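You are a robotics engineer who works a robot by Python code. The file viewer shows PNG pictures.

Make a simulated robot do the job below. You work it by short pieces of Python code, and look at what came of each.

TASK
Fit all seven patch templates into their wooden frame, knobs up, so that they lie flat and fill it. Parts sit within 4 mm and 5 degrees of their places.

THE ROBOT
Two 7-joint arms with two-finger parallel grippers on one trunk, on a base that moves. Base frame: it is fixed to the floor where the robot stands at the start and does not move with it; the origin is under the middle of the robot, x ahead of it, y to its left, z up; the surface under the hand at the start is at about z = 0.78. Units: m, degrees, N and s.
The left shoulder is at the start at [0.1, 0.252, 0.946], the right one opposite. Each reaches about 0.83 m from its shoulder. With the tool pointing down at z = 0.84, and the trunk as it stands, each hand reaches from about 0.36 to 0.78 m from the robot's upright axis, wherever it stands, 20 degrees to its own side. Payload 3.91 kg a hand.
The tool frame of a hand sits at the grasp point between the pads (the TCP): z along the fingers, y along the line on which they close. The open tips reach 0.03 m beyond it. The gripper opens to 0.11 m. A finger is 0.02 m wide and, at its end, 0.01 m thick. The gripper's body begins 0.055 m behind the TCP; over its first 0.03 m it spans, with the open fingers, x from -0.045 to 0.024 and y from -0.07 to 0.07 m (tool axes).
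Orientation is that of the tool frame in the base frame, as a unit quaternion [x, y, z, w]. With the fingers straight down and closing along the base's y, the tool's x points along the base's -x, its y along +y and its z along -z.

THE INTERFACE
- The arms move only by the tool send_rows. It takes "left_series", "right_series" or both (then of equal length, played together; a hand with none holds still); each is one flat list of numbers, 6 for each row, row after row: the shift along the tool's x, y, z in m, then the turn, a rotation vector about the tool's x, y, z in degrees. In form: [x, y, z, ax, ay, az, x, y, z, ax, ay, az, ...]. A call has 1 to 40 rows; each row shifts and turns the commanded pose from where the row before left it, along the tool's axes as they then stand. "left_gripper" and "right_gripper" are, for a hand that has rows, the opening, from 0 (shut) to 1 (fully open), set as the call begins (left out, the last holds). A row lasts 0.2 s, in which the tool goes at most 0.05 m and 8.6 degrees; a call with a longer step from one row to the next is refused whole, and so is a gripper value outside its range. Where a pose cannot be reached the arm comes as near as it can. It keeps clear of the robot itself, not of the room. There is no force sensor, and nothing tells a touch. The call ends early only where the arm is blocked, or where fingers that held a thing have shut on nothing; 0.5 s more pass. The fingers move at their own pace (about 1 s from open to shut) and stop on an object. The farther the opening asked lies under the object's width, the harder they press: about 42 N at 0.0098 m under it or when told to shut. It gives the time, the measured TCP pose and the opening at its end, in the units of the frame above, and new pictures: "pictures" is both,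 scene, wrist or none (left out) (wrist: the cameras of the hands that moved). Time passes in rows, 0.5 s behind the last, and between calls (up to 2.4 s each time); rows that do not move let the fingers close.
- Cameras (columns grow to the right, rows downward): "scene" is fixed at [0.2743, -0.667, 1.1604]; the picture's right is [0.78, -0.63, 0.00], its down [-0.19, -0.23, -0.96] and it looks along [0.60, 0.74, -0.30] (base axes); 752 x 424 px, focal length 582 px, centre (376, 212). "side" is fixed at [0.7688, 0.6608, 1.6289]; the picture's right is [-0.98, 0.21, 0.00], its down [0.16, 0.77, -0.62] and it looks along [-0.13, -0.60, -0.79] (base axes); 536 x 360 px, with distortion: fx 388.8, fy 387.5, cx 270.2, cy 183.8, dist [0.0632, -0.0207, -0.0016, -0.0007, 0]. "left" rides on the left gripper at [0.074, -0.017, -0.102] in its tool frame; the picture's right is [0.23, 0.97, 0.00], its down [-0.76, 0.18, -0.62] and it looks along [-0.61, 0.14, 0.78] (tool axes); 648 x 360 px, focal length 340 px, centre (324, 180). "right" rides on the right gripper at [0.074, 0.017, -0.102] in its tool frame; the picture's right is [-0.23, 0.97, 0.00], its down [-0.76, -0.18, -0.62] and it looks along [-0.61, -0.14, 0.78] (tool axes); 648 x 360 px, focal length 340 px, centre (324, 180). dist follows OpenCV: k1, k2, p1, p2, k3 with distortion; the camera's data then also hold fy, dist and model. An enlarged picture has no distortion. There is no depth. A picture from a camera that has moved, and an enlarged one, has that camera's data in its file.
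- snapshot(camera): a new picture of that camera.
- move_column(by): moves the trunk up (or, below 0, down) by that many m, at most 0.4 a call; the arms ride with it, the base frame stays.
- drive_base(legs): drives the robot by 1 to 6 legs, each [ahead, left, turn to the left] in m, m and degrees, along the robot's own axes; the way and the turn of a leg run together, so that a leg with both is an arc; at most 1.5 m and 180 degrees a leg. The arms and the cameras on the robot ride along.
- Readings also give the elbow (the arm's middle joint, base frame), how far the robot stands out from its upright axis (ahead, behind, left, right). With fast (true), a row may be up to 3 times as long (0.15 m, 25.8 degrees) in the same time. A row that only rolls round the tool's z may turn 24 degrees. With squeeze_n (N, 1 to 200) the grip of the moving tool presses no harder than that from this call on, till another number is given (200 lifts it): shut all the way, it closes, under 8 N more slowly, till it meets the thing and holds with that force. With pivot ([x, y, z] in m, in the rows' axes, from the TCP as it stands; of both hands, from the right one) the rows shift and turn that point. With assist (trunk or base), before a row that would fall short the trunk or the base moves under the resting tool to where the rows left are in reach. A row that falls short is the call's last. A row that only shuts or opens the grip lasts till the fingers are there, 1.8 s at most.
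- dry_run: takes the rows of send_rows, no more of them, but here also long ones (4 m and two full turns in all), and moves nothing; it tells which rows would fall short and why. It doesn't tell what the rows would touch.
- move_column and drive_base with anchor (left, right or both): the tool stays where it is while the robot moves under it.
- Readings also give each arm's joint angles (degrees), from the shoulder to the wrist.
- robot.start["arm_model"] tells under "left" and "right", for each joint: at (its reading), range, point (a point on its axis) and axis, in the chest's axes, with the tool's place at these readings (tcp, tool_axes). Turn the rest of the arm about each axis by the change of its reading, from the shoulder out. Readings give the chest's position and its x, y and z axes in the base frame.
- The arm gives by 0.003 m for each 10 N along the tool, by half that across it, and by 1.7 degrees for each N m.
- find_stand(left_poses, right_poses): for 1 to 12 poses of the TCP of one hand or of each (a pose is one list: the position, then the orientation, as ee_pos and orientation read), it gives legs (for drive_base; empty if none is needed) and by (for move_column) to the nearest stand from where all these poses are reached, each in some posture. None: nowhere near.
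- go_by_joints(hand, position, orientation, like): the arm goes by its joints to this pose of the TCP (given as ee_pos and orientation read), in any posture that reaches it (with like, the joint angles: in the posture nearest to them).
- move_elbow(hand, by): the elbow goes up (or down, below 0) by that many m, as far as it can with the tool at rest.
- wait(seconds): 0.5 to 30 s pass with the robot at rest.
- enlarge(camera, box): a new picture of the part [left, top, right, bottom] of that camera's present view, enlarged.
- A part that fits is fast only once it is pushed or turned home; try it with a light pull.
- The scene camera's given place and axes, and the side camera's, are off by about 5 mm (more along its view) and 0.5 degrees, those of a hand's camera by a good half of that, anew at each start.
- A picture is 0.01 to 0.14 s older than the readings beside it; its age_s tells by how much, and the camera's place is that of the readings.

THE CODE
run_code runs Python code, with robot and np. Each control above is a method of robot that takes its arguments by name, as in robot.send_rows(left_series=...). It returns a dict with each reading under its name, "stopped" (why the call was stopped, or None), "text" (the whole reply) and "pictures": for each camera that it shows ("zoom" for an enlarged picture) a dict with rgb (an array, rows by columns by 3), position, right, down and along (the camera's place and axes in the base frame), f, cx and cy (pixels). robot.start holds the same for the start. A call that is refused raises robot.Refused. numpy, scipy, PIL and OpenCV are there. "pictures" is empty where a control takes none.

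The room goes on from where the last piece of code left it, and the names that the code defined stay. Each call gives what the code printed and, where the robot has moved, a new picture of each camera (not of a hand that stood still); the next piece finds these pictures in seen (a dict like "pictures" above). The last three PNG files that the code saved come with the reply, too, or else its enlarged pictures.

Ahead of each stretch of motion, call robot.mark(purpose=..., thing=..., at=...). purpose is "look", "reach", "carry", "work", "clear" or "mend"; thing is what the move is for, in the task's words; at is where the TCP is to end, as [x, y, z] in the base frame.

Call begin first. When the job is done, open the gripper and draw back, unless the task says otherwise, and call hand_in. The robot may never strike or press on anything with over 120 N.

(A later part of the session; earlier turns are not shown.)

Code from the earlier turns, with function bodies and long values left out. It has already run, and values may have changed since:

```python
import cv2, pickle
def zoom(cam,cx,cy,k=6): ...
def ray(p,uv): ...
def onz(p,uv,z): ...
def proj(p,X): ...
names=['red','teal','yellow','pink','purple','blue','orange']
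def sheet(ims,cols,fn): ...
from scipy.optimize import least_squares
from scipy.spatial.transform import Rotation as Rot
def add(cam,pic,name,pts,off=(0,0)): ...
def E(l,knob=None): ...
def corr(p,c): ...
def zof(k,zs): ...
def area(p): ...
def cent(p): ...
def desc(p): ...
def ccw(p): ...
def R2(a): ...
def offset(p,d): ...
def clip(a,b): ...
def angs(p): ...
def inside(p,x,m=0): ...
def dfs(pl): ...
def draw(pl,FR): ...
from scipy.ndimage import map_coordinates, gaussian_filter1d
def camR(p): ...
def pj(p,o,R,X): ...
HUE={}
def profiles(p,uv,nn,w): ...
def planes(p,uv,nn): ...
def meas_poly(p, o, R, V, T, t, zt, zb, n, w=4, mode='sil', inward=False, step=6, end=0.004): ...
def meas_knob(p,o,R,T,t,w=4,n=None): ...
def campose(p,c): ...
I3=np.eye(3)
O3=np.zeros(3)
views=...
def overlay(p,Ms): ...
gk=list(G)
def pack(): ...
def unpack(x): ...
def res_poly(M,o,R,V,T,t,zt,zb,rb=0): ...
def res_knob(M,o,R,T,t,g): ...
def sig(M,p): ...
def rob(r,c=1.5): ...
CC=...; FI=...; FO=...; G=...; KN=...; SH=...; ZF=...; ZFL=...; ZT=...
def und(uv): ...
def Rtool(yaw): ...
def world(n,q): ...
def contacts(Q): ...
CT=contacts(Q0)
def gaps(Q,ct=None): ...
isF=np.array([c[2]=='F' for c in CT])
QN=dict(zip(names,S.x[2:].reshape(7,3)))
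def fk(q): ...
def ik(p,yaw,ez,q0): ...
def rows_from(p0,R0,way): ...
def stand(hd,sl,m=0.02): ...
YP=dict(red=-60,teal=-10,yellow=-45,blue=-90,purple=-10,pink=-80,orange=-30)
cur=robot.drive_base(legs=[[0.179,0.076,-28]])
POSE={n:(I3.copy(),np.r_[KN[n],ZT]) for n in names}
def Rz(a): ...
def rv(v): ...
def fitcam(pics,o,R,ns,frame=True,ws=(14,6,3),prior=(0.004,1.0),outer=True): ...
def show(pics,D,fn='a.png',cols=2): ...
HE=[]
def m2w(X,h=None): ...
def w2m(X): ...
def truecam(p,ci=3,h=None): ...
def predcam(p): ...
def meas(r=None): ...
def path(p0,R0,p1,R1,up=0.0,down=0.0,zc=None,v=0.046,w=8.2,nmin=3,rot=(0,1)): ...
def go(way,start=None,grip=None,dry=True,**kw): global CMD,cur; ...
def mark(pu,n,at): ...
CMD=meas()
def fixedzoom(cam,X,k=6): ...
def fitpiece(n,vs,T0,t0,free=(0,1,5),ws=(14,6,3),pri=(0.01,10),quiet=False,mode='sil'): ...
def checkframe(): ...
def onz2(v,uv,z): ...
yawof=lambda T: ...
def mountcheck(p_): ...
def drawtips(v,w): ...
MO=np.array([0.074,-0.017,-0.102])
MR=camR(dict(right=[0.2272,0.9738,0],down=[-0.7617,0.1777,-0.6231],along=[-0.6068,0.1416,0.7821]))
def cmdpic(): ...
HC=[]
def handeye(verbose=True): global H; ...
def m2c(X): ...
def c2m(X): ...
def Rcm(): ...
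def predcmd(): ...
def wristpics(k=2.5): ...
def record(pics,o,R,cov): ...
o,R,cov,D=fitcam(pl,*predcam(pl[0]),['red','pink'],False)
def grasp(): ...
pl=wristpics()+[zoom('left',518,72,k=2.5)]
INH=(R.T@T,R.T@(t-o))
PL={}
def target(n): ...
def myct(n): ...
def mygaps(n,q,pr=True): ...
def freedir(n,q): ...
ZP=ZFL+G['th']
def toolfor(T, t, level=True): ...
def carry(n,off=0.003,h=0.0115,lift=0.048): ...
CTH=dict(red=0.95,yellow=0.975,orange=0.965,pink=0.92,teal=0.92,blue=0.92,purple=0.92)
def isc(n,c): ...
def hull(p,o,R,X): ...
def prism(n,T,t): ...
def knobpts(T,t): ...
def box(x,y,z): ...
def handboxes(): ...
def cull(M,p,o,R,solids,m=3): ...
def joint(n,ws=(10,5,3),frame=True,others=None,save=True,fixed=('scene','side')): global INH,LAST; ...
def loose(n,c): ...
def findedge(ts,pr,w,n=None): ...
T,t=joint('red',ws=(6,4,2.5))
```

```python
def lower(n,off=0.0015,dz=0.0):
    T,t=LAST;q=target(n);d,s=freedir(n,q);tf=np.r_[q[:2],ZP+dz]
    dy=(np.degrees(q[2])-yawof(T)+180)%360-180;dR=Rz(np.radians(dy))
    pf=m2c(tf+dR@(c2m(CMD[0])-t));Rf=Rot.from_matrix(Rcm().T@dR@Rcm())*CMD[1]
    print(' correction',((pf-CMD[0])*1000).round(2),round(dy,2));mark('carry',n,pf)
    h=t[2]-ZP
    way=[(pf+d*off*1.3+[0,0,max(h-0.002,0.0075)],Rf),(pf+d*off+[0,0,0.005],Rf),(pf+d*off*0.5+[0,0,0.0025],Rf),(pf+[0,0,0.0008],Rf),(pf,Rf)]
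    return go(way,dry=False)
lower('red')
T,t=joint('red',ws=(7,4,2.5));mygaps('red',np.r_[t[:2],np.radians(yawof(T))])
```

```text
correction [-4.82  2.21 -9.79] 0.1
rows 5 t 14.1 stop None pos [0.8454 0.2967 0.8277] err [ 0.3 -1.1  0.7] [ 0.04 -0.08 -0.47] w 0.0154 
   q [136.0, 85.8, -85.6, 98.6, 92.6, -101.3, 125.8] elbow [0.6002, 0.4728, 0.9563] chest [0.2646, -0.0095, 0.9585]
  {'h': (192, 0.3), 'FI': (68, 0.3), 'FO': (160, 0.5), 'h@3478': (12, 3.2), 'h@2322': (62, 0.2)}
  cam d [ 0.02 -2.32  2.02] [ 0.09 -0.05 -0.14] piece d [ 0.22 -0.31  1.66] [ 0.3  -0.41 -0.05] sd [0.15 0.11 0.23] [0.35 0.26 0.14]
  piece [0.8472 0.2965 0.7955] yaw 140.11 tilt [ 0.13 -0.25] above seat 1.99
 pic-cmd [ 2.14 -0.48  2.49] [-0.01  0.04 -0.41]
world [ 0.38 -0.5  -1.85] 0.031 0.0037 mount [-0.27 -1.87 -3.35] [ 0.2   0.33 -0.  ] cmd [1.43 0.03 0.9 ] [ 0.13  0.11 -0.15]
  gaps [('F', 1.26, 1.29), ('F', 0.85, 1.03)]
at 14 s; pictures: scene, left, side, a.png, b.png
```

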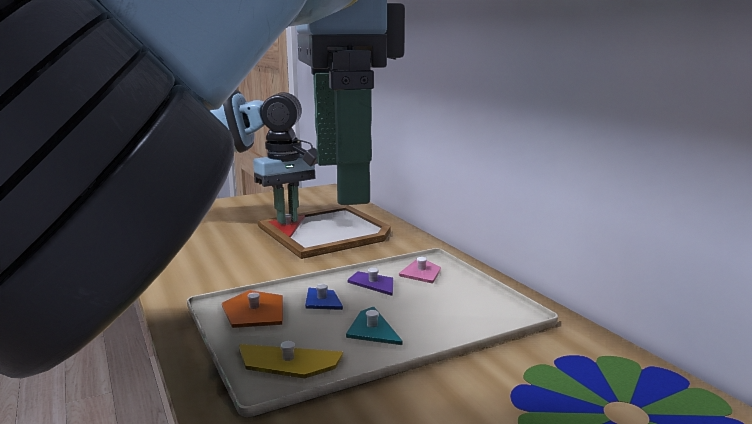

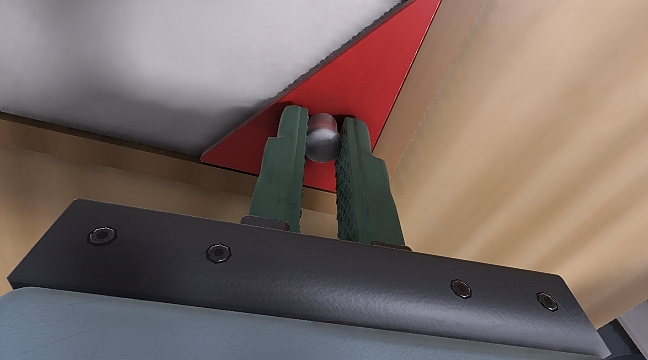

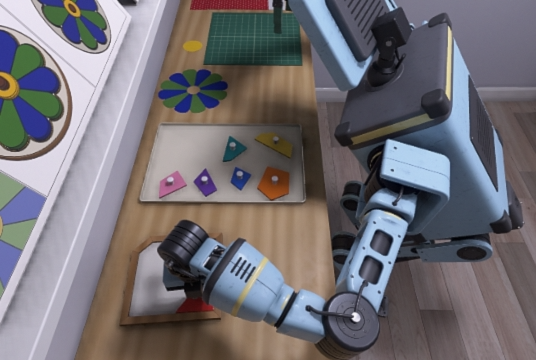

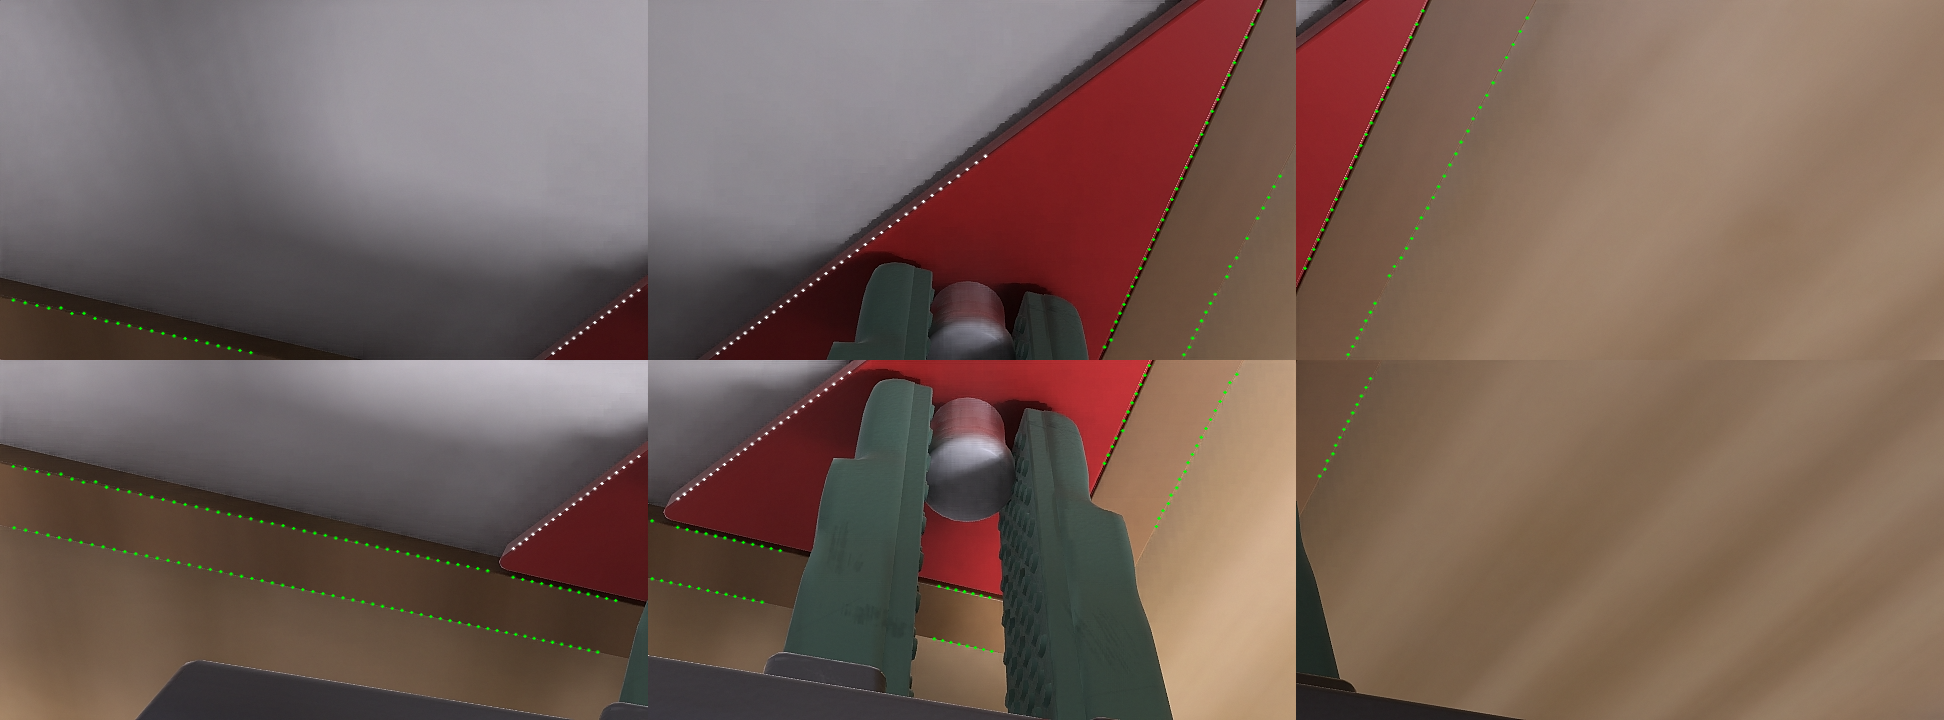

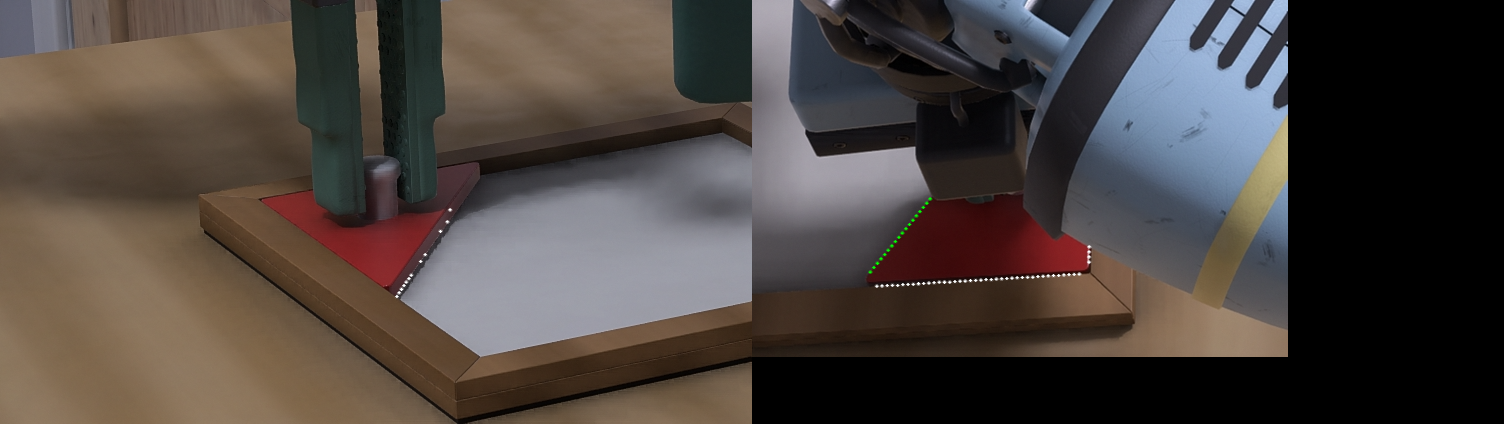

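```python
HE.pop();HC.pop();handeye(False)
T,t,D=fitpiece('red',[(p,o,R) for p in pl],*POSE['red'],free=range(6),pri=(0.002,1),ws=(6,3));INH=(R.T@T,R.T@(t-o))
def res_poly(M,o,R,V,T,t,zt,zb,rb=0):
    N=M[:,3:6]@R.T@T;ol=T.T@(o-t);i=M[:,0].astype(int);Vi=offset(V,-rb) if rb else V;j=(i+1)%len(V);lev=M[:,2]
    k=np.where(lev==0,1,np.where(lev==1,0,0.3))[:,None];s=M[:,1:2]
    X=np.c_[(1-k)*(V[i]+(V[j]-V[i])*s)+k*(Vi[i]+(Vi[j]-Vi[i])*s),np.where(lev==1,zb,zt-rb*k[:,0])]
    return (((ol-X)*N).sum(1)-rb*(lev==0))/((X-ol)@(T.T@R[:,2]))
def meas_piece(n,p,o,R,T,t,w,step):
    V=SH[n];M=meas_poly(p,o,R,V,T,t,0,-G['th'],n,w,mode='both' if w<=4 else 'sil',step=step)
    if not len(M): return M
    ol=T.T@(o-t);i=M[:,0].astype(int);e=np.roll(V,-1,0)-V;vis=((ol[:2]-V)*np.c_[e[:,1],-e[:,0]]).sum(1)>0
    M[(M[:,2]==0)&vis[i],2]=1.01
    Xl=V[i]+e[i]*M[:,1:2];Xb=np.c_[Xl,np.full(len(M),-G['th'])]@T.T+t;Xt=np.c_[Xl,np.zeros(len(M))]@T.T+t
    nn=M[:,3:5]/np.linalg.norm(M[:,3:5],axis=1)[:,None];wid=abs(((pj(p,o,R,Xb)[0]-pj(p,o,R,Xt)[0])*nn).sum(1))
    keep=(M[:,2]==0)|(wid>max(w+1.5,4))
    sol_=[world(m,PL[m]) for m in PL if m!=n]
    for k in np.where((M[:,2]==1)&(Xb[:,2]<ZF+0.001))[0]:
        for z in np.linspace(Xb[k,2],ZF+0.002,4):
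            x=(Xb[k]+(o-Xb[k])*(z-Xb[k,2])/(o[2]-Xb[k,2]))[:2]
            if (inside(FO,x) and not inside(FI,x,0.001)) or any(inside(s,x,-0.001) for s in sol_): keep[k]=False
    return M[keep]
def joint(n,ws=(9,4,2.5),frame=True,others=None,save=True,fixed=('scene','side'),init=None,pics=True):
    global INH,LAST,CAMERR
    others=list(PL) if others is None else others
    o0,R0=predcmd();T0,t0=R0@INH[0],o0+R0@INH[1]
    pw=[zoom('left',*c,k=2.5) for c in [(130,72),(324,72),(518,72),(130,150),(324,170),(518,190)]];vf=[fixedzoom(c,t0) for c in fixed]
    x=np.zeros(12);HB=handboxes()
    if init is not None: x[:6]=init
    def un(x):
        o,R=o0+x[:3],rv(x[3:6])@R0;return o,R,rv(x[9:])@R@INH[0],o+R@INH[1]+x[6:9]
    for w in ws:
        o,R,T,t=un(x);D=[];kn=[knobpts(*POSE[m]) for m in others]
        for p,oo,RR,wr in [(p,o,R,True) for p in pw]+[(*v,False) for v in vf]:
            D.append((p,'h',cull(meas_piece(n,p,oo,RR,T,t,min(w,4 if wr else 6),8 if wr else 4),p,oo,RR,HB+kn+[knobpts(T,t)]),wr,oo,RR))
            if not wr: D.append((p,'k',cull(meas_knob(p,oo,RR,T,t,min(w,4)),p,oo,RR,HB,1),wr,oo,RR));continue
            occ=HB+kn+[prism(n,T,t)]
            if frame:
                for nm,V,inw in(('FI',FI,True),('FO',FO,False)):
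                    D.append((p,nm,cull(meas_poly(p,o,R,V,I3,O3,ZF,ZFL,None,w,'top',inw,10),p,o,R,occ,w+1),True,o,R))
            for m in others:
                D.append((p,m,cull(meas_piece(m,p,o,R,*POSE[m],w,10),p,o,R,occ),True,o,R))
                D.append((p,'k'+m,cull(meas_knob(p,o,R,*POSE[m],w),p,o,R,HB),True,o,R))
        D=[d for d in D if len(d[2])]
        def raw(x):
            o,R,T,t=un(x);r=[]
            for p,k,M,wr,oo,RR in D:
                if wr: oo,RR=o,R
                if k=='h': e=res_poly(M,oo,RR,SH[n],T,t,0,-G['th'],G['rb'])/(1+M[:,2])
                elif k=='k': e=res_knob(M,oo,RR,T,t,G)
                elif k=='FI': e=res_poly(M,oo,RR,FI,I3,O3,ZF,ZFL)
                elif k=='FO': e=res_poly(M,oo,RR,FO,I3,O3,ZF,ZFL)/2
                elif k[0]=='k': e=res_knob(M,oo,RR,*POSE[k[1:]],G)
                else: e=res_poly(M,oo,RR,SH[k],*POSE[k],0,-G['th'],G['rb'])/(1+M[:,2])
                r.append(e/sig(M,p))
            return r
        f=lambda x:np.r_[rob(np.concatenate(raw(x)),max(1.5,w-2))*0.4,x[:3]/0.001,x[3:6]/np.radians(0.25),x[6:9]/0.0003,x[9:]/np.radians(0.4)]
        S=least_squares(f,x,x_scale=0.001);x=S.x
    o,R,T,t=un(x);cov=np.linalg.inv(S.jac.T@S.jac);grp={}
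    for d,r in zip(D,raw(x)): grp.setdefault(d[1]+('' if d[3] else '@%d'%d[0]['f']),[]).extend(r)
    print(' ',{k:(len(v),round(float(np.median(np.abs(v))),1)) for k,v in grp.items()})
    print('  cam d',(x[:3]*1000).round(2),np.degrees(x[3:6]).round(2),'in-hand d',(x[6:9]*1000).round(2),np.degrees(x[9:]).round(2))
    print('  piece',t,'yaw',round(yawof(T),2),'tilt',np.degrees(T[:2,2]).round(2),'above seat',round((t[2]-ZP)*1000,2))
    if pics: show(pw,D,'a.png',3);show([v[0] for v in vf],D,'b.png')
    if save: INH=(R.T@T,R.T@(t-o));record(pw,o,R,cov[:6,:6]);handeye(False)
    o1,R1=predcmd();CAMERR=np.r_[o-o1,cv2.Rodrigues(R@R1.T)[0].ravel()]
    LAST=(T,t)
    if frame: mygaps(n,np.r_[t[:2],np.radians(yawof(T))])
    return T,t
T,t=joint('red')
```

```text
world [ 0.43 -0.94 -1.65] 0.014 0.0033 mount [-0.6  -1.62 -3.19] [0.21 0.33 0.03] cmd [1.35 0.09 0.47] [ 0.05  0.13 -0.11]
  red n 185 inl 1.0 med 0.07 d [-0.46 -0.13  0.02] [0.04 0.14 0.09] sd [0.1  0.11 0.2  0.28 0.22 0.12]
  {'h': (324, 0.7), 'FI': (92, 0.3), 'FO': (153, 0.9), 'h@3478': (119, 1.2), 'h@2322': (44, 0.5)}
  cam d [-0.4  -0.31 -0.75] [ 0.19  0.08 -0.02] in-hand d [ 0.05 -0.2   0.19] [ 0.44  0.28 -0.07]
  piece [0.8464 0.2967 0.7935] yaw 139.96 tilt [ 0.28 -0.76] above seat -0.04
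 pic-cmd [ 2.14 -0.48  2.49] [-0.01  0.04 -0.41]
world [ 0.61 -0.97 -1.31] -0.005 0.0029 mount [-0.46 -1.75 -2.99] [0.17 0.34 0.03] cmd [ 1.38 -0.01  0.79] [ 0.04  0.15 -0.14]
  gaps [('F', 1.35, 1.16), ('F', 0.1, -0.02)]
at 14 s; pictures: a.png, b.png
```

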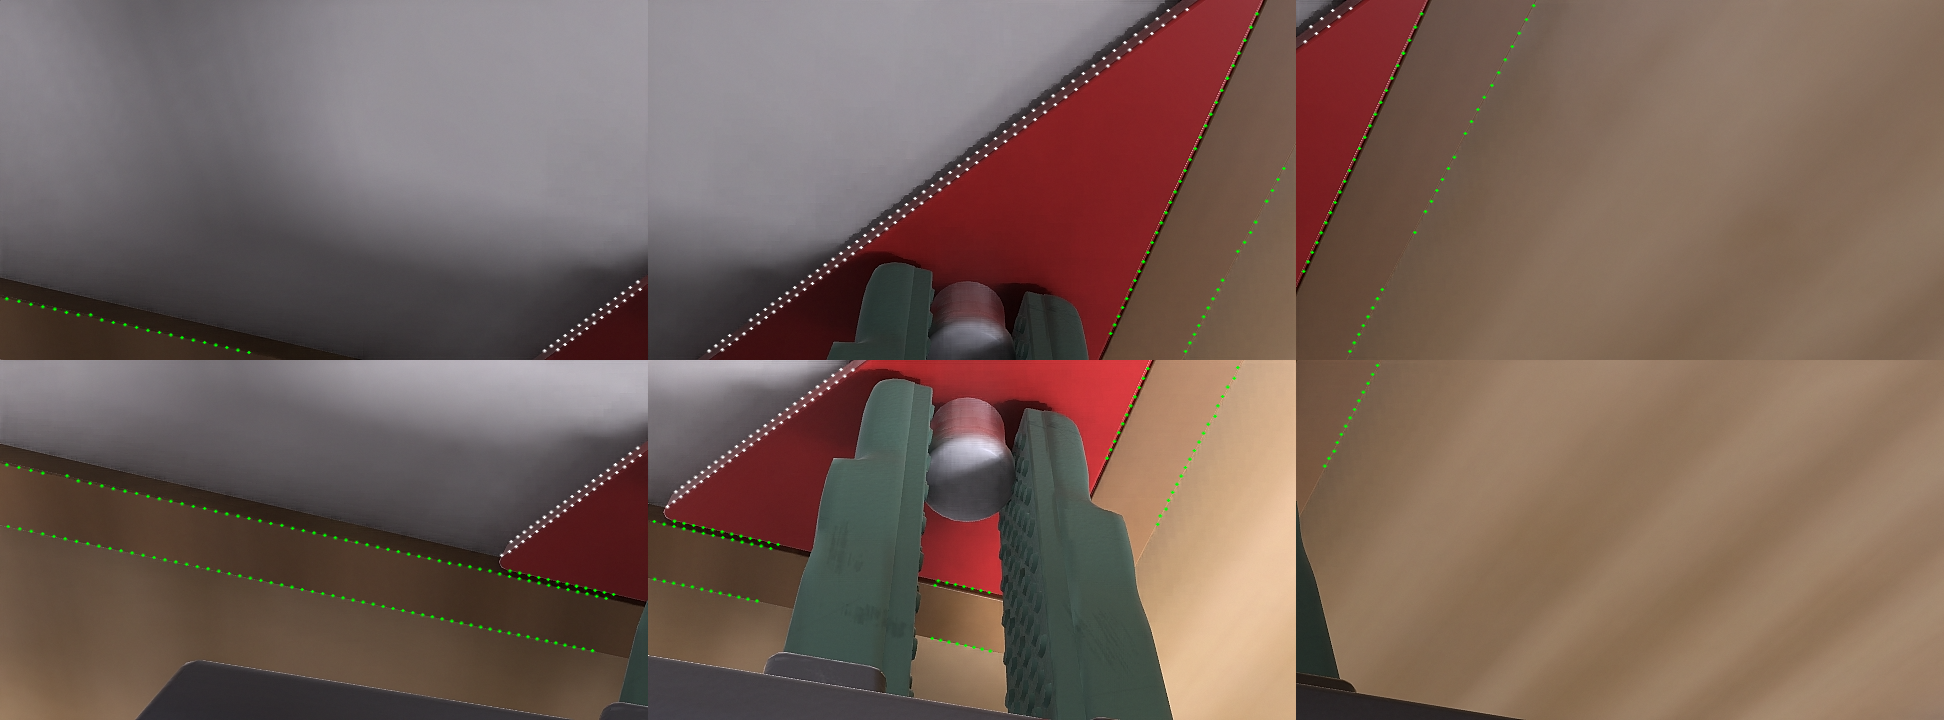

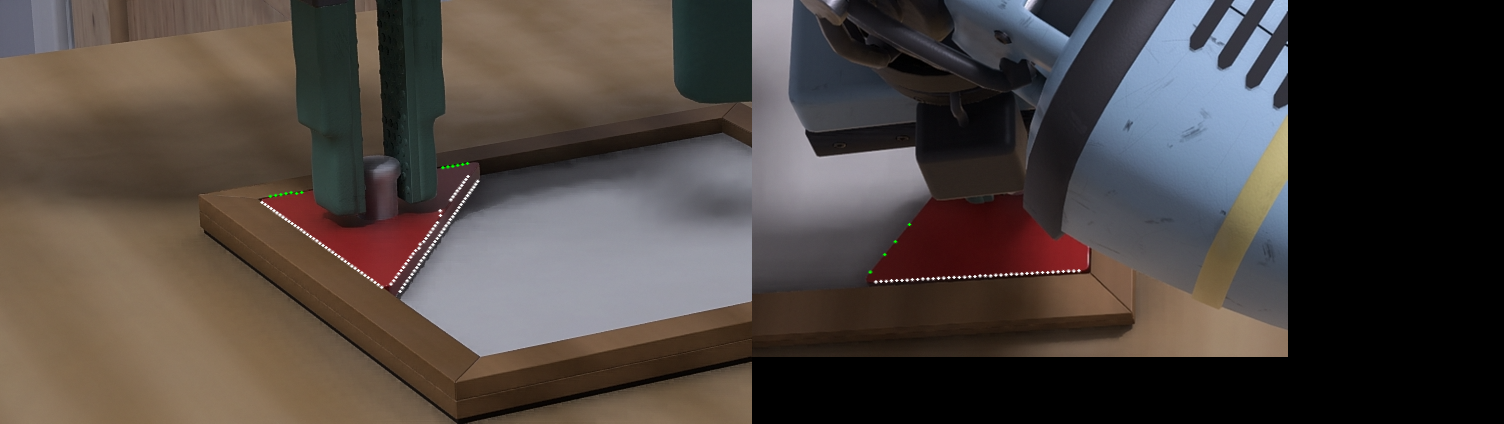

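```python
def release(n):
    mark('clear',n,CMD[0]+[0,0,0.04]);ok=go([CMD],grip=0.3,dry=False)
    T,t=LAST;PL[n]=np.r_[t[:2],np.radians(yawof(T))];POSE[n]=(Rz(PL[n][2]),np.r_[t[:2],ZP]);return ok
def approach(n):
    k=m2c(POSE[n][1]);mark('reach',n,k+[0,0,0.035])
    return go(path(*CMD,k+[0,0,0.058],Rtool(YP[n]),up=1,down=1,zc=CMD[0][2]+0.048))
def survey(pic=True):
    ims=[]
    for m in list(PL):
        vs=[fixedzoom(c,POSE[m][1]) for c in('side','scene')];T0,t0=POSE[m];x=np.zeros(4)
        for w in(5,3,2.5):
            T,t=Rz(x[3])@T0,t0+x[:3];D=[]
            kn=[knobpts(*POSE[a]) for a in PL]
            for p,o,R in vs:
                M=cull(meas_piece(m,p,o,R,T,t,w,4),p,o,R,kn);D+=[(p,'p',M[M[:,2]<=1],o,R),(p,'k',meas_knob(p,o,R,T,t,w),o,R)]
            D=[d for d in D if len(d[2])]
            def raw(x):
                T,t=Rz(x[3])@T0,t0+x[:3]
                return [res_knob(M,o,R,T,t,G)/sig(M,p) if k=='k' else res_poly(M,o,R,SH[m],T,t,0,-G['th'],G['rb'])/sig(M,p)/(1+M[:,2]) for p,k,M,o,R in D]
            x=least_squares(lambda x:np.r_[rob(np.concatenate(raw(x)),max(1.5,w-2))*.4,x[:3]/0.002,x[3]/0.02],x,x_scale=0.001).x
        T,t=Rz(x[3])@T0,t0+x[:3];POSE[m]=(T,t);PL[m]=np.r_[t[:2],np.radians(yawof(T))]
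        print(m,[(d[1],len(r),round(float(np.median(abs(r))),1)) for d,r in zip(D,raw(x))],'moved',(x[:3]*1000).round(2),round(np.degrees(x[3]),2),'z',round((t[2]-ZP)*1000,2),'off nominal',((PL[m]-QN[m])*[1000,1000,57.3]).round(2))
        ims=[overlay(v[0],[d[2] for d in D if d[0] is v[0]]) for v in vs]
    for m in PL: print(m,end='');mygaps(m,PL[m])
    if pic: sheet(ims,2,'c.png')
release('red') and approach('teal')
checkframe();survey()
n='teal';fitpiece(n,[fixedzoom(c,POSE[n][1]) for c in('scene','side')],*POSE[n]);
```

```text
rows 1 t 14.7 stop None pos [0.8453 0.2968 0.8273] err [ 0.2 -1.   0.3] [ 0.05  0.09 -0.06] w 0.0333 
   q [135.9, 85.9, -85.6, 98.6, 92.6, -101.3, 126.2] elbow [0.5975, 0.474, 0.9568] chest [0.2645, -0.0095, 0.9585]
rows 16 t 18.3 stop None pos [ 0.7104 -0.1336  0.8459] err [-1.7  1.6  0.4] [ 0.11 -0.01 -0.21] w 0.0333 
   q [138.1, 26.8, -87.3, 96.5, 99.2, -96.0, 88.1] elbow [0.7256, 0.1729, 0.997] chest [0.2645, -0.0094, 0.9584]
  frame n 782 inl 0.87 shift [0.02 0.01] -0.05
red [('p', 66, 0.2), ('k', 19, 0.9), ('p', 52, 0.3), ('k', 19, 1.1)] moved [ 0.65 -0.84  0.25] 0.06 z 0.25 off nominal [-0.58 -0.63 -0.03]
red  gaps [('F', 2.03, 1.93), ('F', 0.82, 0.82)]
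  teal n 132 inl 0.91 med 0.26 d [-0.09 -0.06  0.  ] [0.   0.   0.02] sd [0.08 0.09 0.13]
at 18 s; pictures: scene, left, side, c.png
```

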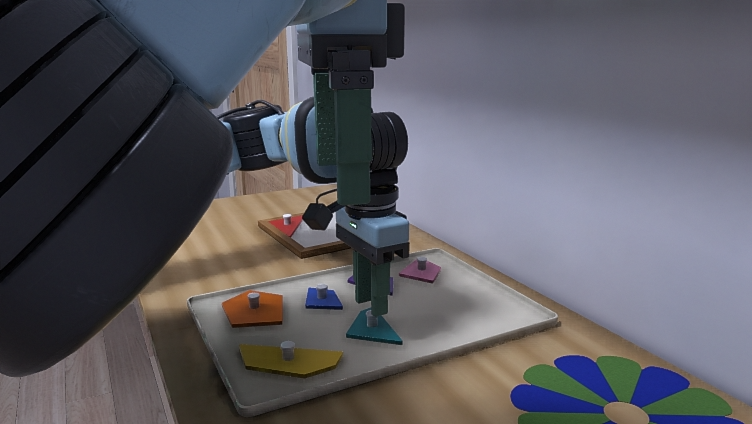

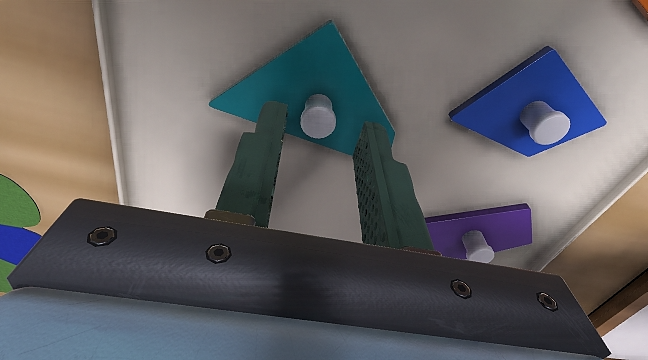

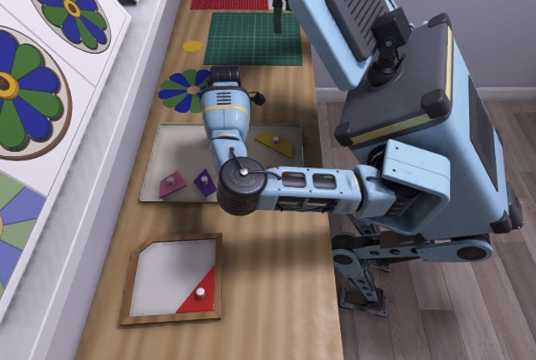

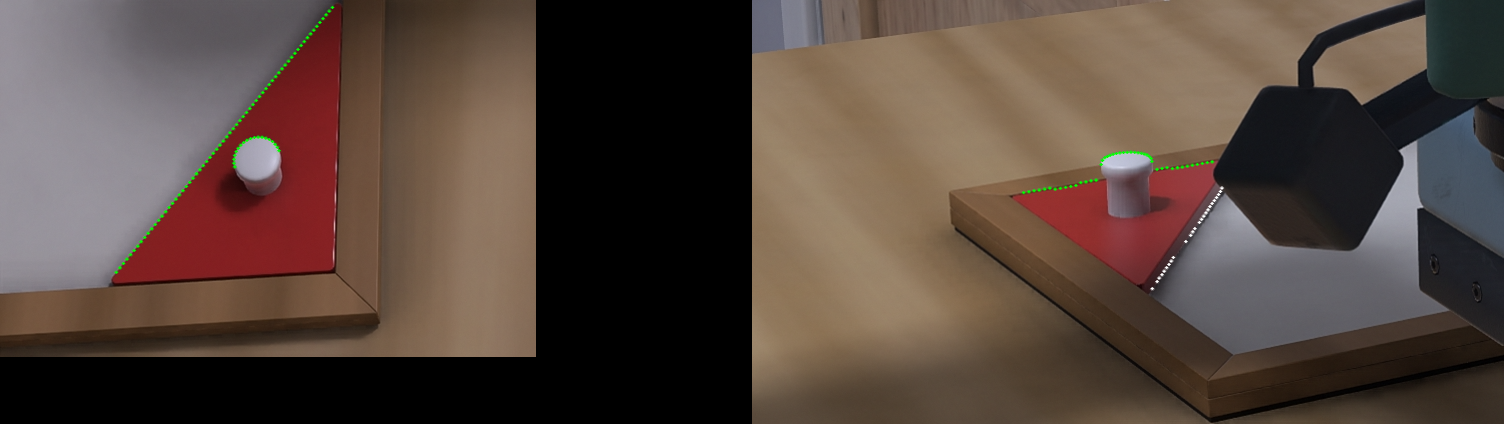

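```python
def W6(): return [zoom('left',*c,k=2.5) for c in [(130,72),(324,72),(518,72),(130,150),(324,170),(518,190)]]
pw=W6();o2,R2_,cov,D=fitcam(pw,*predcmd(),['teal','blue','purple'],False);record(pw,o2,R2_,cov);handeye()
VW=[] # groups: piece, [(p,o,R)], T,t, prior sd (pos, rot)
for m in names: VW.append((m,[(p,*campose(p,CC[ci])) for ci,p,ns in views if m in ns],I3,np.r_[KN[m],ZT],[3e-4,3e-4,1e-4,1e-5,1e-5,1e-5]))
for m in ['teal','blue','purple']: VW.append((m,[(p,o2,R2_) for p in pw],*POSE[m],[3e-4,3e-4,2e-4,.002,.002,.002]))
VW.append(('red',[fixedzoom('side',POSE['red'][1]+d) for d in([0,0,0],[0,-0.02,0])]+[fixedzoom('scene',POSE['red'][1])],*POSE['red'],[1e-3,1e-3,3e-4,1e-5,1e-5,.01]))
def refine():
    global SH,QN
    DD=[]
    for gi,(m,vs,T,t,sd) in enumerate(VW):
        for p,o,R in vs:
            M=meas_piece(m,p,o,R,T,t,3,6);M=cull(M[M[:,2]<=1],p,o,R,[knobpts(T,t)]);K=meas_knob(p,o,R,T,t,3)
            if len(M)+len(K): DD.append((gi,m,p,o,R,M,K))
    SH0=dict(SH);ns=sum(SH[m].size for m in names)
    def un(x):
        sh={};i=0
        for m in names: sh[m]=SH0[m]+x[i:i+SH0[m].size].reshape(-1,2);i+=SH0[m].size
        return sh,{m:QN[m]+x[ns+3*j:ns+3*j+3] for j,m in enumerate(names)},x[ns+21:ns+23],dict(zip(gk,np.array([G[k] for k in gk])+x[ns+23:ns+28])),x[ns+28:].reshape(-1,6)
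    def f(x):
        global SH
        sh,Q,gg,g,dp=un(x);r=[]
        for gi,m,p,o,R,M,K in DD:
            T,t=rv(dp[gi,3:])@VW[gi][2],VW[gi][3]+dp[gi,:3]
            r+=[res_poly(M,o,R,sh[m],T,t,0,-g['th'],g['rb'])/sig(M,p)/(1+1.5*M[:,2]),res_knob(K,o,R,T,t,g)/sig(K,p)]
        SH=sh;ga=gaps(Q)-(1+gg[isF*1]*1000)[:,None]
        return np.r_[rob(np.concatenate(r))*0.4,ga.ravel()/0.03,(dp/np.array([v[4] for v in VW])).ravel(),x[:ns]/0.001]
    S=least_squares(f,np.zeros(ns+28+6*len(VW)),x_scale=0.001,max_nfev=8);SH,QN,gg,g,dp=un(S.x);G.update(g)
    print('gaps',1+gg*1000,{k:round(v*1000,2) for k,v in G.items()})
    for m in names: print(m,*desc(SH[m]),(cent(SH[m])*1000).round(2),np.abs(SH[m]-SH0[m]).max().round(5))
    print((dp*[1e3,1e3,1e3,57,57,57]).round(2))
refine();survey(False)
print('knob in tool',CMD[1].inv().apply(m2c(POSE['teal'][1])-CMD[0]),'cam err',(o2-predcmd()[0])*1000)
```

```text
fitcam n 458 inl 0.96 med 0.49 d [-2.44  4.81  0.67] [-0.86 -0.41 -0.54] sd [0.25 0.31 0.19]
 pic-cmd [-0.31  1.56 -0.76] [ 0.03 -0.   -0.19]
world [ 0.69 -0.64 -1.67] 0.117 0.0036 mount [ 0.54 -1.61 -2.9 ] [ 0.1   0.27 -0.14] cmd [1.23 0.61 0.61] [-0.07  0.1  -0.32]
[[ 0.8 -4.   0.5  2.8 -0.9  1.1]
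 [ 1.6 -0.7 -0.2  0.4  0.6  0.4]
 [ 0.5 -0.9 -0.5  0.5  1.4  0.8]
 [-2.8  3.9  0.4 -2.5 -1.1 -1. ]] 
 [[ 0.1 -2.   1.4  1.1 -0.5  0.5]
 [ 1.2 -0.2  0.1  0.4  0.7 -0.1]
 [ 0.7  0.5 -3.7 -0.2  1.   0.8]
 [-0.8  3.1  3.1 -2.3 -0.9 -1.4]]
gaps [0.9929 1.0241] {'th': np.float64(5.67), 'rb': np.float64(0.77), 'kR': np.float64(8.43), 'kH': np.float64(18.34), 'kr': np.float64(1.7)}
red [ 81.9 109.2 136.6] [53.1 90.1 36.8] [0.07 0.09] 0.00065
teal [ 23.8  66.8  76.1 105.7] [ 72.6 143.2  89.9  54.3] [0.13 0.13] 0.00015
yellow [ 52.8  73.2  38.8  30.9 132.4] [ 61.  125.7 134.9 135.2  83.1] [ 0.03 -0.08] 0.00023
pink [57.1 81.4 60.4 57.1] [126.9  62.8  91.   79.3] [ 0.07 -0.14] 0.00018
purple [62.8 36.8 85.5 56.6] [112.2  89.8 100.7  57.3] [0.02 0.1 ] 0.00019
blue [41.  60.6 54.6 56.9] [122.7  72.6  96.9  67.8] [ 0.03 -0.1 ] 0.00019
orange [55.7 52.8 71.5 66.5 81.8] [117.2 107.4 119.  107.4  89. ] [ 0.05 -0.06] 0.0001
[[ 0.07  0.05 -0.04 -0.    0.   -0.  ]
 [-0.04 -0.04 -0.   -0.    0.    0.  ]
 [-0.01  0.01  0.01 -0.   -0.    0.  ]
 [ 0.02  0.02 -0.    0.   -0.    0.  ]
 [-0.02  0.01  0.03  0.    0.   -0.  ]
 [-0.03  0.06  0.02  0.    0.    0.  ]
 [ 0.01  0.    0.01  0.   -0.    0.  ]
 [ 0.02 -0.06 -0.09  0.01  0.   -0.01]
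 [-0.05  0.15 -0.01 -0.07 -0.01 -0.08]
 [ 0.18 -0.2  -0.03 -0.04  0.03  0.03]
 [-0.1   0.24 -0.03  0.    0.    0.06]]
red [('p', 68, 0.1), ('k', 19, 0.1), ('p', 56, 1.0), ('k', 19, 1.4)] moved [-0.11  0.27  0.07] 0.05 z 0.32 off nominal [-0.46 -0.28 -0.03]
red  gaps [('F', 1.39, 1.35), ('F', 0.63, 0.58)]
knob in tool [-0.0012 -0.0007  0.0585] cam err [-1.3236  2.2213  0.3889]
at 18 s; pictures: 167_zoom.png, 168_zoom.png, 169_zoom.png
```

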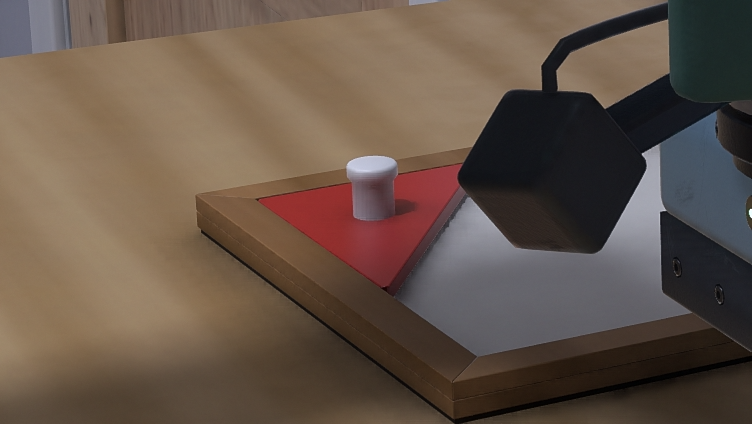

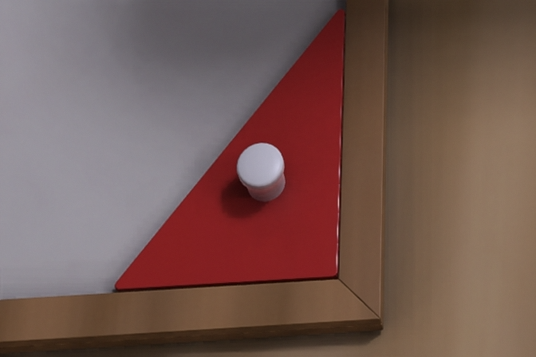

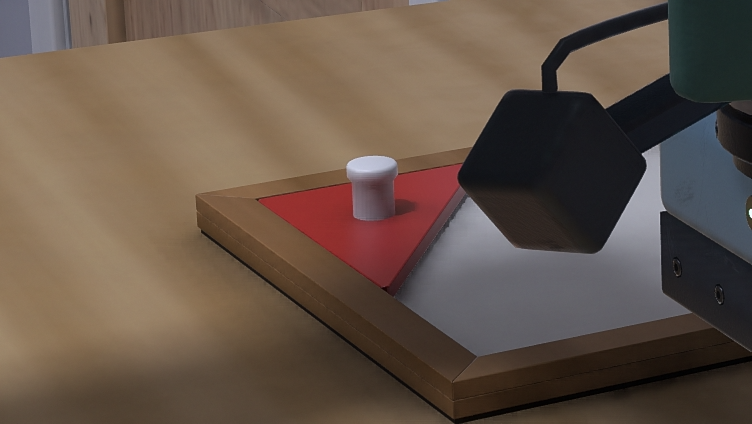

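```python
def tips(v,pt,Rt,colr,im=None):
    p,o,R=v;im=np.ascontiguousarray(p['rgb'].copy()) if im is None else im;w=cur['left_width']
    for sy in(-1,1):
        X=np.array([[-.01,sy*w/2,.03],[.01,sy*w/2,.03],[.01,sy*(w/2+.01),.03],[-.01,sy*(w/2+.01),.03]]);uv=pj(p,o,R,pt+X@Rt.T)[0]
        cv2.polylines(im,[((uv-.5)*16).astype(np.int32)],True,colr,1,cv2.LINE_AA,4)
    return im
def toolfromcam(o,R):
    Rt=R@rv(H[8:11]).T@MR.T;return o-Rt@(MO+MR@H[5:8]),Rt
A=(c2m(CMD[0]),Rcm()@CMD[1].as_matrix());B=(w2m(meas()[0]),Rz(-H[3])@meas()[1].as_matrix());Cw=toolfromcam(o2,R2_)
for a in(A,B,Cw): print(a[0],a[1][:,2],yawof(a[1]),'knob in tool',a[1].T@(POSE['teal'][1]-a[0]))
print('red knob when gripped, in tool',MO+MR@H[5:8]+MR@rv(H[8:11])@INH[1])
v=fixedzoom('scene',POSE['teal'][1]+[0,0,0.02]);z=zoom('left',325,130,k=3)
sheet([tips(v,*Cw,(255,0,0),tips(v,*B,(0,255,255),tips(v,*A,(255,255,0)))),tips((z,o2,R2_),*Cw,(255,0,0))],2,'a.png')
for s in(0.98,0.99,1,1.01,1.02):
    pp=[{**p,'f':p['f']*s} for p in pw];print(s,end='');fitcam(pp,o2-R2_[:,2]*0.17*(s-1),R2_,['teal','blue','purple'],False,prior=(0.02,3))
```

```text
[ 0.7117 -0.1325  0.8479] [-0.0017 -0.0012 -1.    ] 169.5655652747618 knob in tool [-0.0012 -0.0007  0.0582]
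[ 0.7097 -0.1321  0.8474] [ 0.0002  0.002  -1.    ] 169.67051881809272 knob in tool [-0.0032 -0.0009  0.0577]
[ 0.7112 -0.1318  0.8483] [ 0.0033 -0.0115 -0.9999] 169.2422227151471 knob in tool [-0.0015 -0.0007  0.0587]
red knob when gripped, in tool [0.0011 0.0002 0.0348]
0.98 fitcam n 462 inl 0.98 med 0.45 d [0.64 0.21 0.21] [-0.06  0.2  -0.02] sd [0.23 0.27 0.16]
0.99 fitcam n 462 inl 0.98 med 0.48 d [ 0.33  0.15 -0.  ] [-0.03  0.08 -0.01] sd [0.23 0.29 0.17]
1 fitcam n 457 inl 0.98 med 0.47 d [-0.02  0.16 -0.16] [-0.03 -0.04 -0.02] sd [0.24 0.31 0.18]
1.01 fitcam n 456 inl 0.95 med 0.49 d [-0.27  0.12 -0.28] [-0.02 -0.12 -0.01] sd [0.26 0.31 0.2 ]
1.02 fitcam n 456 inl 0.9 med 0.5 d [-0.43  0.09 -0.31] [-0.01 -0.16 -0.  ] sd [0.29 0.32 0.22]
at 18 s; pictures: a.png
```

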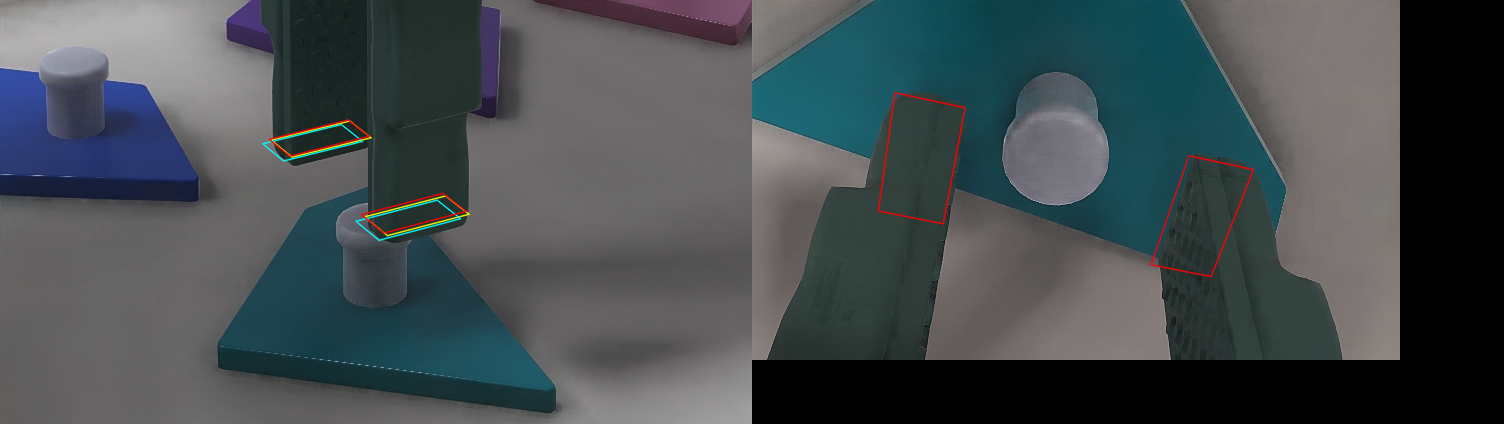

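```python
HE=[(a,b,c,d,e*9) for a,b,c,d,e in HE];HC=[(a,b,c,d*9) for a,b,c,d in HC];handeye()
def record(pics,o,R,cov):
    HE.append((3,pics[0],o,R,cov*9));HC.append((cmdpic(),o,R,cov*9))
def lookpick(n,save=True):
    pw=W6();ns=[m for m in names if m not in PL and np.linalg.norm(POSE[m][1]-POSE[n][1])<0.17]
    o,R,cov,D=fitcam(pw,*predcmd(),ns,False,prior=(0.002,0.15))
    if save: record(pw,o,R,cov);handeye(False)
    pt,Rt=toolfromcam(o,R);kt=Rt.T@(POSE[n][1]-pt);print(' knob in tool',(kt*1000).round(2))
    return pw,o,R,kt
def pick(n):
    global INH
    pw,o,R,kt=lookpick(n)
    if np.hypot(*kt[:2])>0.005: print('off');return False
    d=CMD[1].apply(kt-[0.0005,0.0002,0.0352]);p1=CMD[0]+d;mark('reach',n,p1)
    if not go([(CMD[0]+d*[a,a,b],CMD[1]) for a,b in[(.6,.25),(1,.75),(1,1)]],dry=False): return False
    pw,o,R,kt=lookpick(n)
    if np.hypot(*kt[:2])>0.003: print('off');return False
    grasp();pw=W6()
    T,t,D=fitpiece(n,[(p,o,R) for p in pw],*POSE[n],free=range(6),pri=(0.002,0.7));show(pw,D,cols=3);INH=(R.T@T,R.T@(t-o))
    print(' held in tool',((MO+MR@H[5:8]+MR@rv(H[8:11])@INH[1])*1000).round(2))
    return 0.013<cur['left_width']<0.018
def target(n):
    free=[m for m in names if m not in PL]
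    des=np.array([0.45 if c[2]=='F' else (1.7 if 'orange' in(c[0],c[2]) else 1.3) for c in CT]);wt=np.where(isF,3.0,1.0)
    def f(x):
        Q=dict(PL);Q.update(zip(free,x.reshape(-1,3)));g=gaps(Q)
        return np.r_[((g-des[:,None])*wt[:,None]).ravel(),4*np.minimum(g-0.45,0).ravel()]
    S=least_squares(f,np.concatenate([QN[m] for m in free]),x_scale=0.001);return dict(zip(free,S.x.reshape(-1,3)))[n]
print(pick('teal'))
```

```text
world [ 0.54 -0.87 -1.74] 0.036 0.0038 mount [ 0.45 -1.85 -3.22] [ 0.09  0.16 -0.04] cmd [1.17 0.59 0.38] [-0.06  0.07 -0.23]
[[ 0.2 -2.   0.2  0.3 -0.7  0.1]
 [ 1.  -0.5 -0.1  0.  -0.4 -0.3]
 [ 0.5 -0.5 -0.1  0.   0.7  0. ]
 [-1.8  1.9  0.1  0.   0.2  0. ]] 
 [[ 0.  -1.1  0.6 -0.4 -0.4  0.2]
 [ 0.5 -0.2 -0.1  0.2  0.2  0.1]
 [ 0.3  0.3 -2.6 -1.   0.4  0.4]
 [-0.5  1.6  1.6 -0.3 -1.2 -0.1]]
 fitcam n 461 inl 0.92 med 0.51 d [-0.94  1.73  0.11] [-0.35 -0.18 -0.2 ] sd [0.21 0.27 0.18]
world [ 0.5  -0.84 -1.94] 0.046 0.0041 mount [ 0.62 -1.8  -3.24] [ 0.08  0.13 -0.06] cmd [1.06 0.69 0.19] [-0.08  0.04 -0.26]
 knob in tool [-0.87 -1.16 57.91]
rows 3 t 19.3 stop None pos [ 0.7142 -0.1363  0.8228] err [0.9 0.5 0. ] [ 0.   0.  -0.1] w 0.0333 
   q [135.9, 26.9, -88.3, 96.7, 97.0, -94.2, 88.1] elbow [0.7287, 0.1738, 0.9832] chest [0.2646, -0.0095, 0.9583]
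 fitcam n 387 inl 0.91 med 0.49 d [0.3  0.87 0.79] [-0.44 -0.02 -0.23] sd [0.22 0.25 0.19]
world [ 0.65 -0.95 -2.07] 0.065 0.0043 mount [ 0.74 -1.77 -3.28] [ 0.08  0.08 -0.06] cmd [1.27 0.51 0.1 ] [-0.11  0.04 -0.24]
 knob in tool [ 1.32  0.8  35.73]
rows 1 t 21.1 stop None pos [ 0.714  -0.1364  0.8229] err [0.7 0.4 0.1] [ 0.   0.  -0.1] w 0.0155 
   q [135.9, 26.8, -88.2, 96.8, 97.0, -94.2, 88.1] elbow [0.7287, 0.1738, 0.9832] chest [0.2646, -0.0096, 0.9583]
  teal n 234 inl 0.99 med 0.29 d [ 0.67 -0.15 -0.77] [ 0.12  0.04 -0.17] sd [0.1  0.08 0.17 0.2  0.3  0.14]
 held in tool [ 0.63  0.78 36.5 ]
True
at 21 s; pictures: scene, left, side, a.png
```

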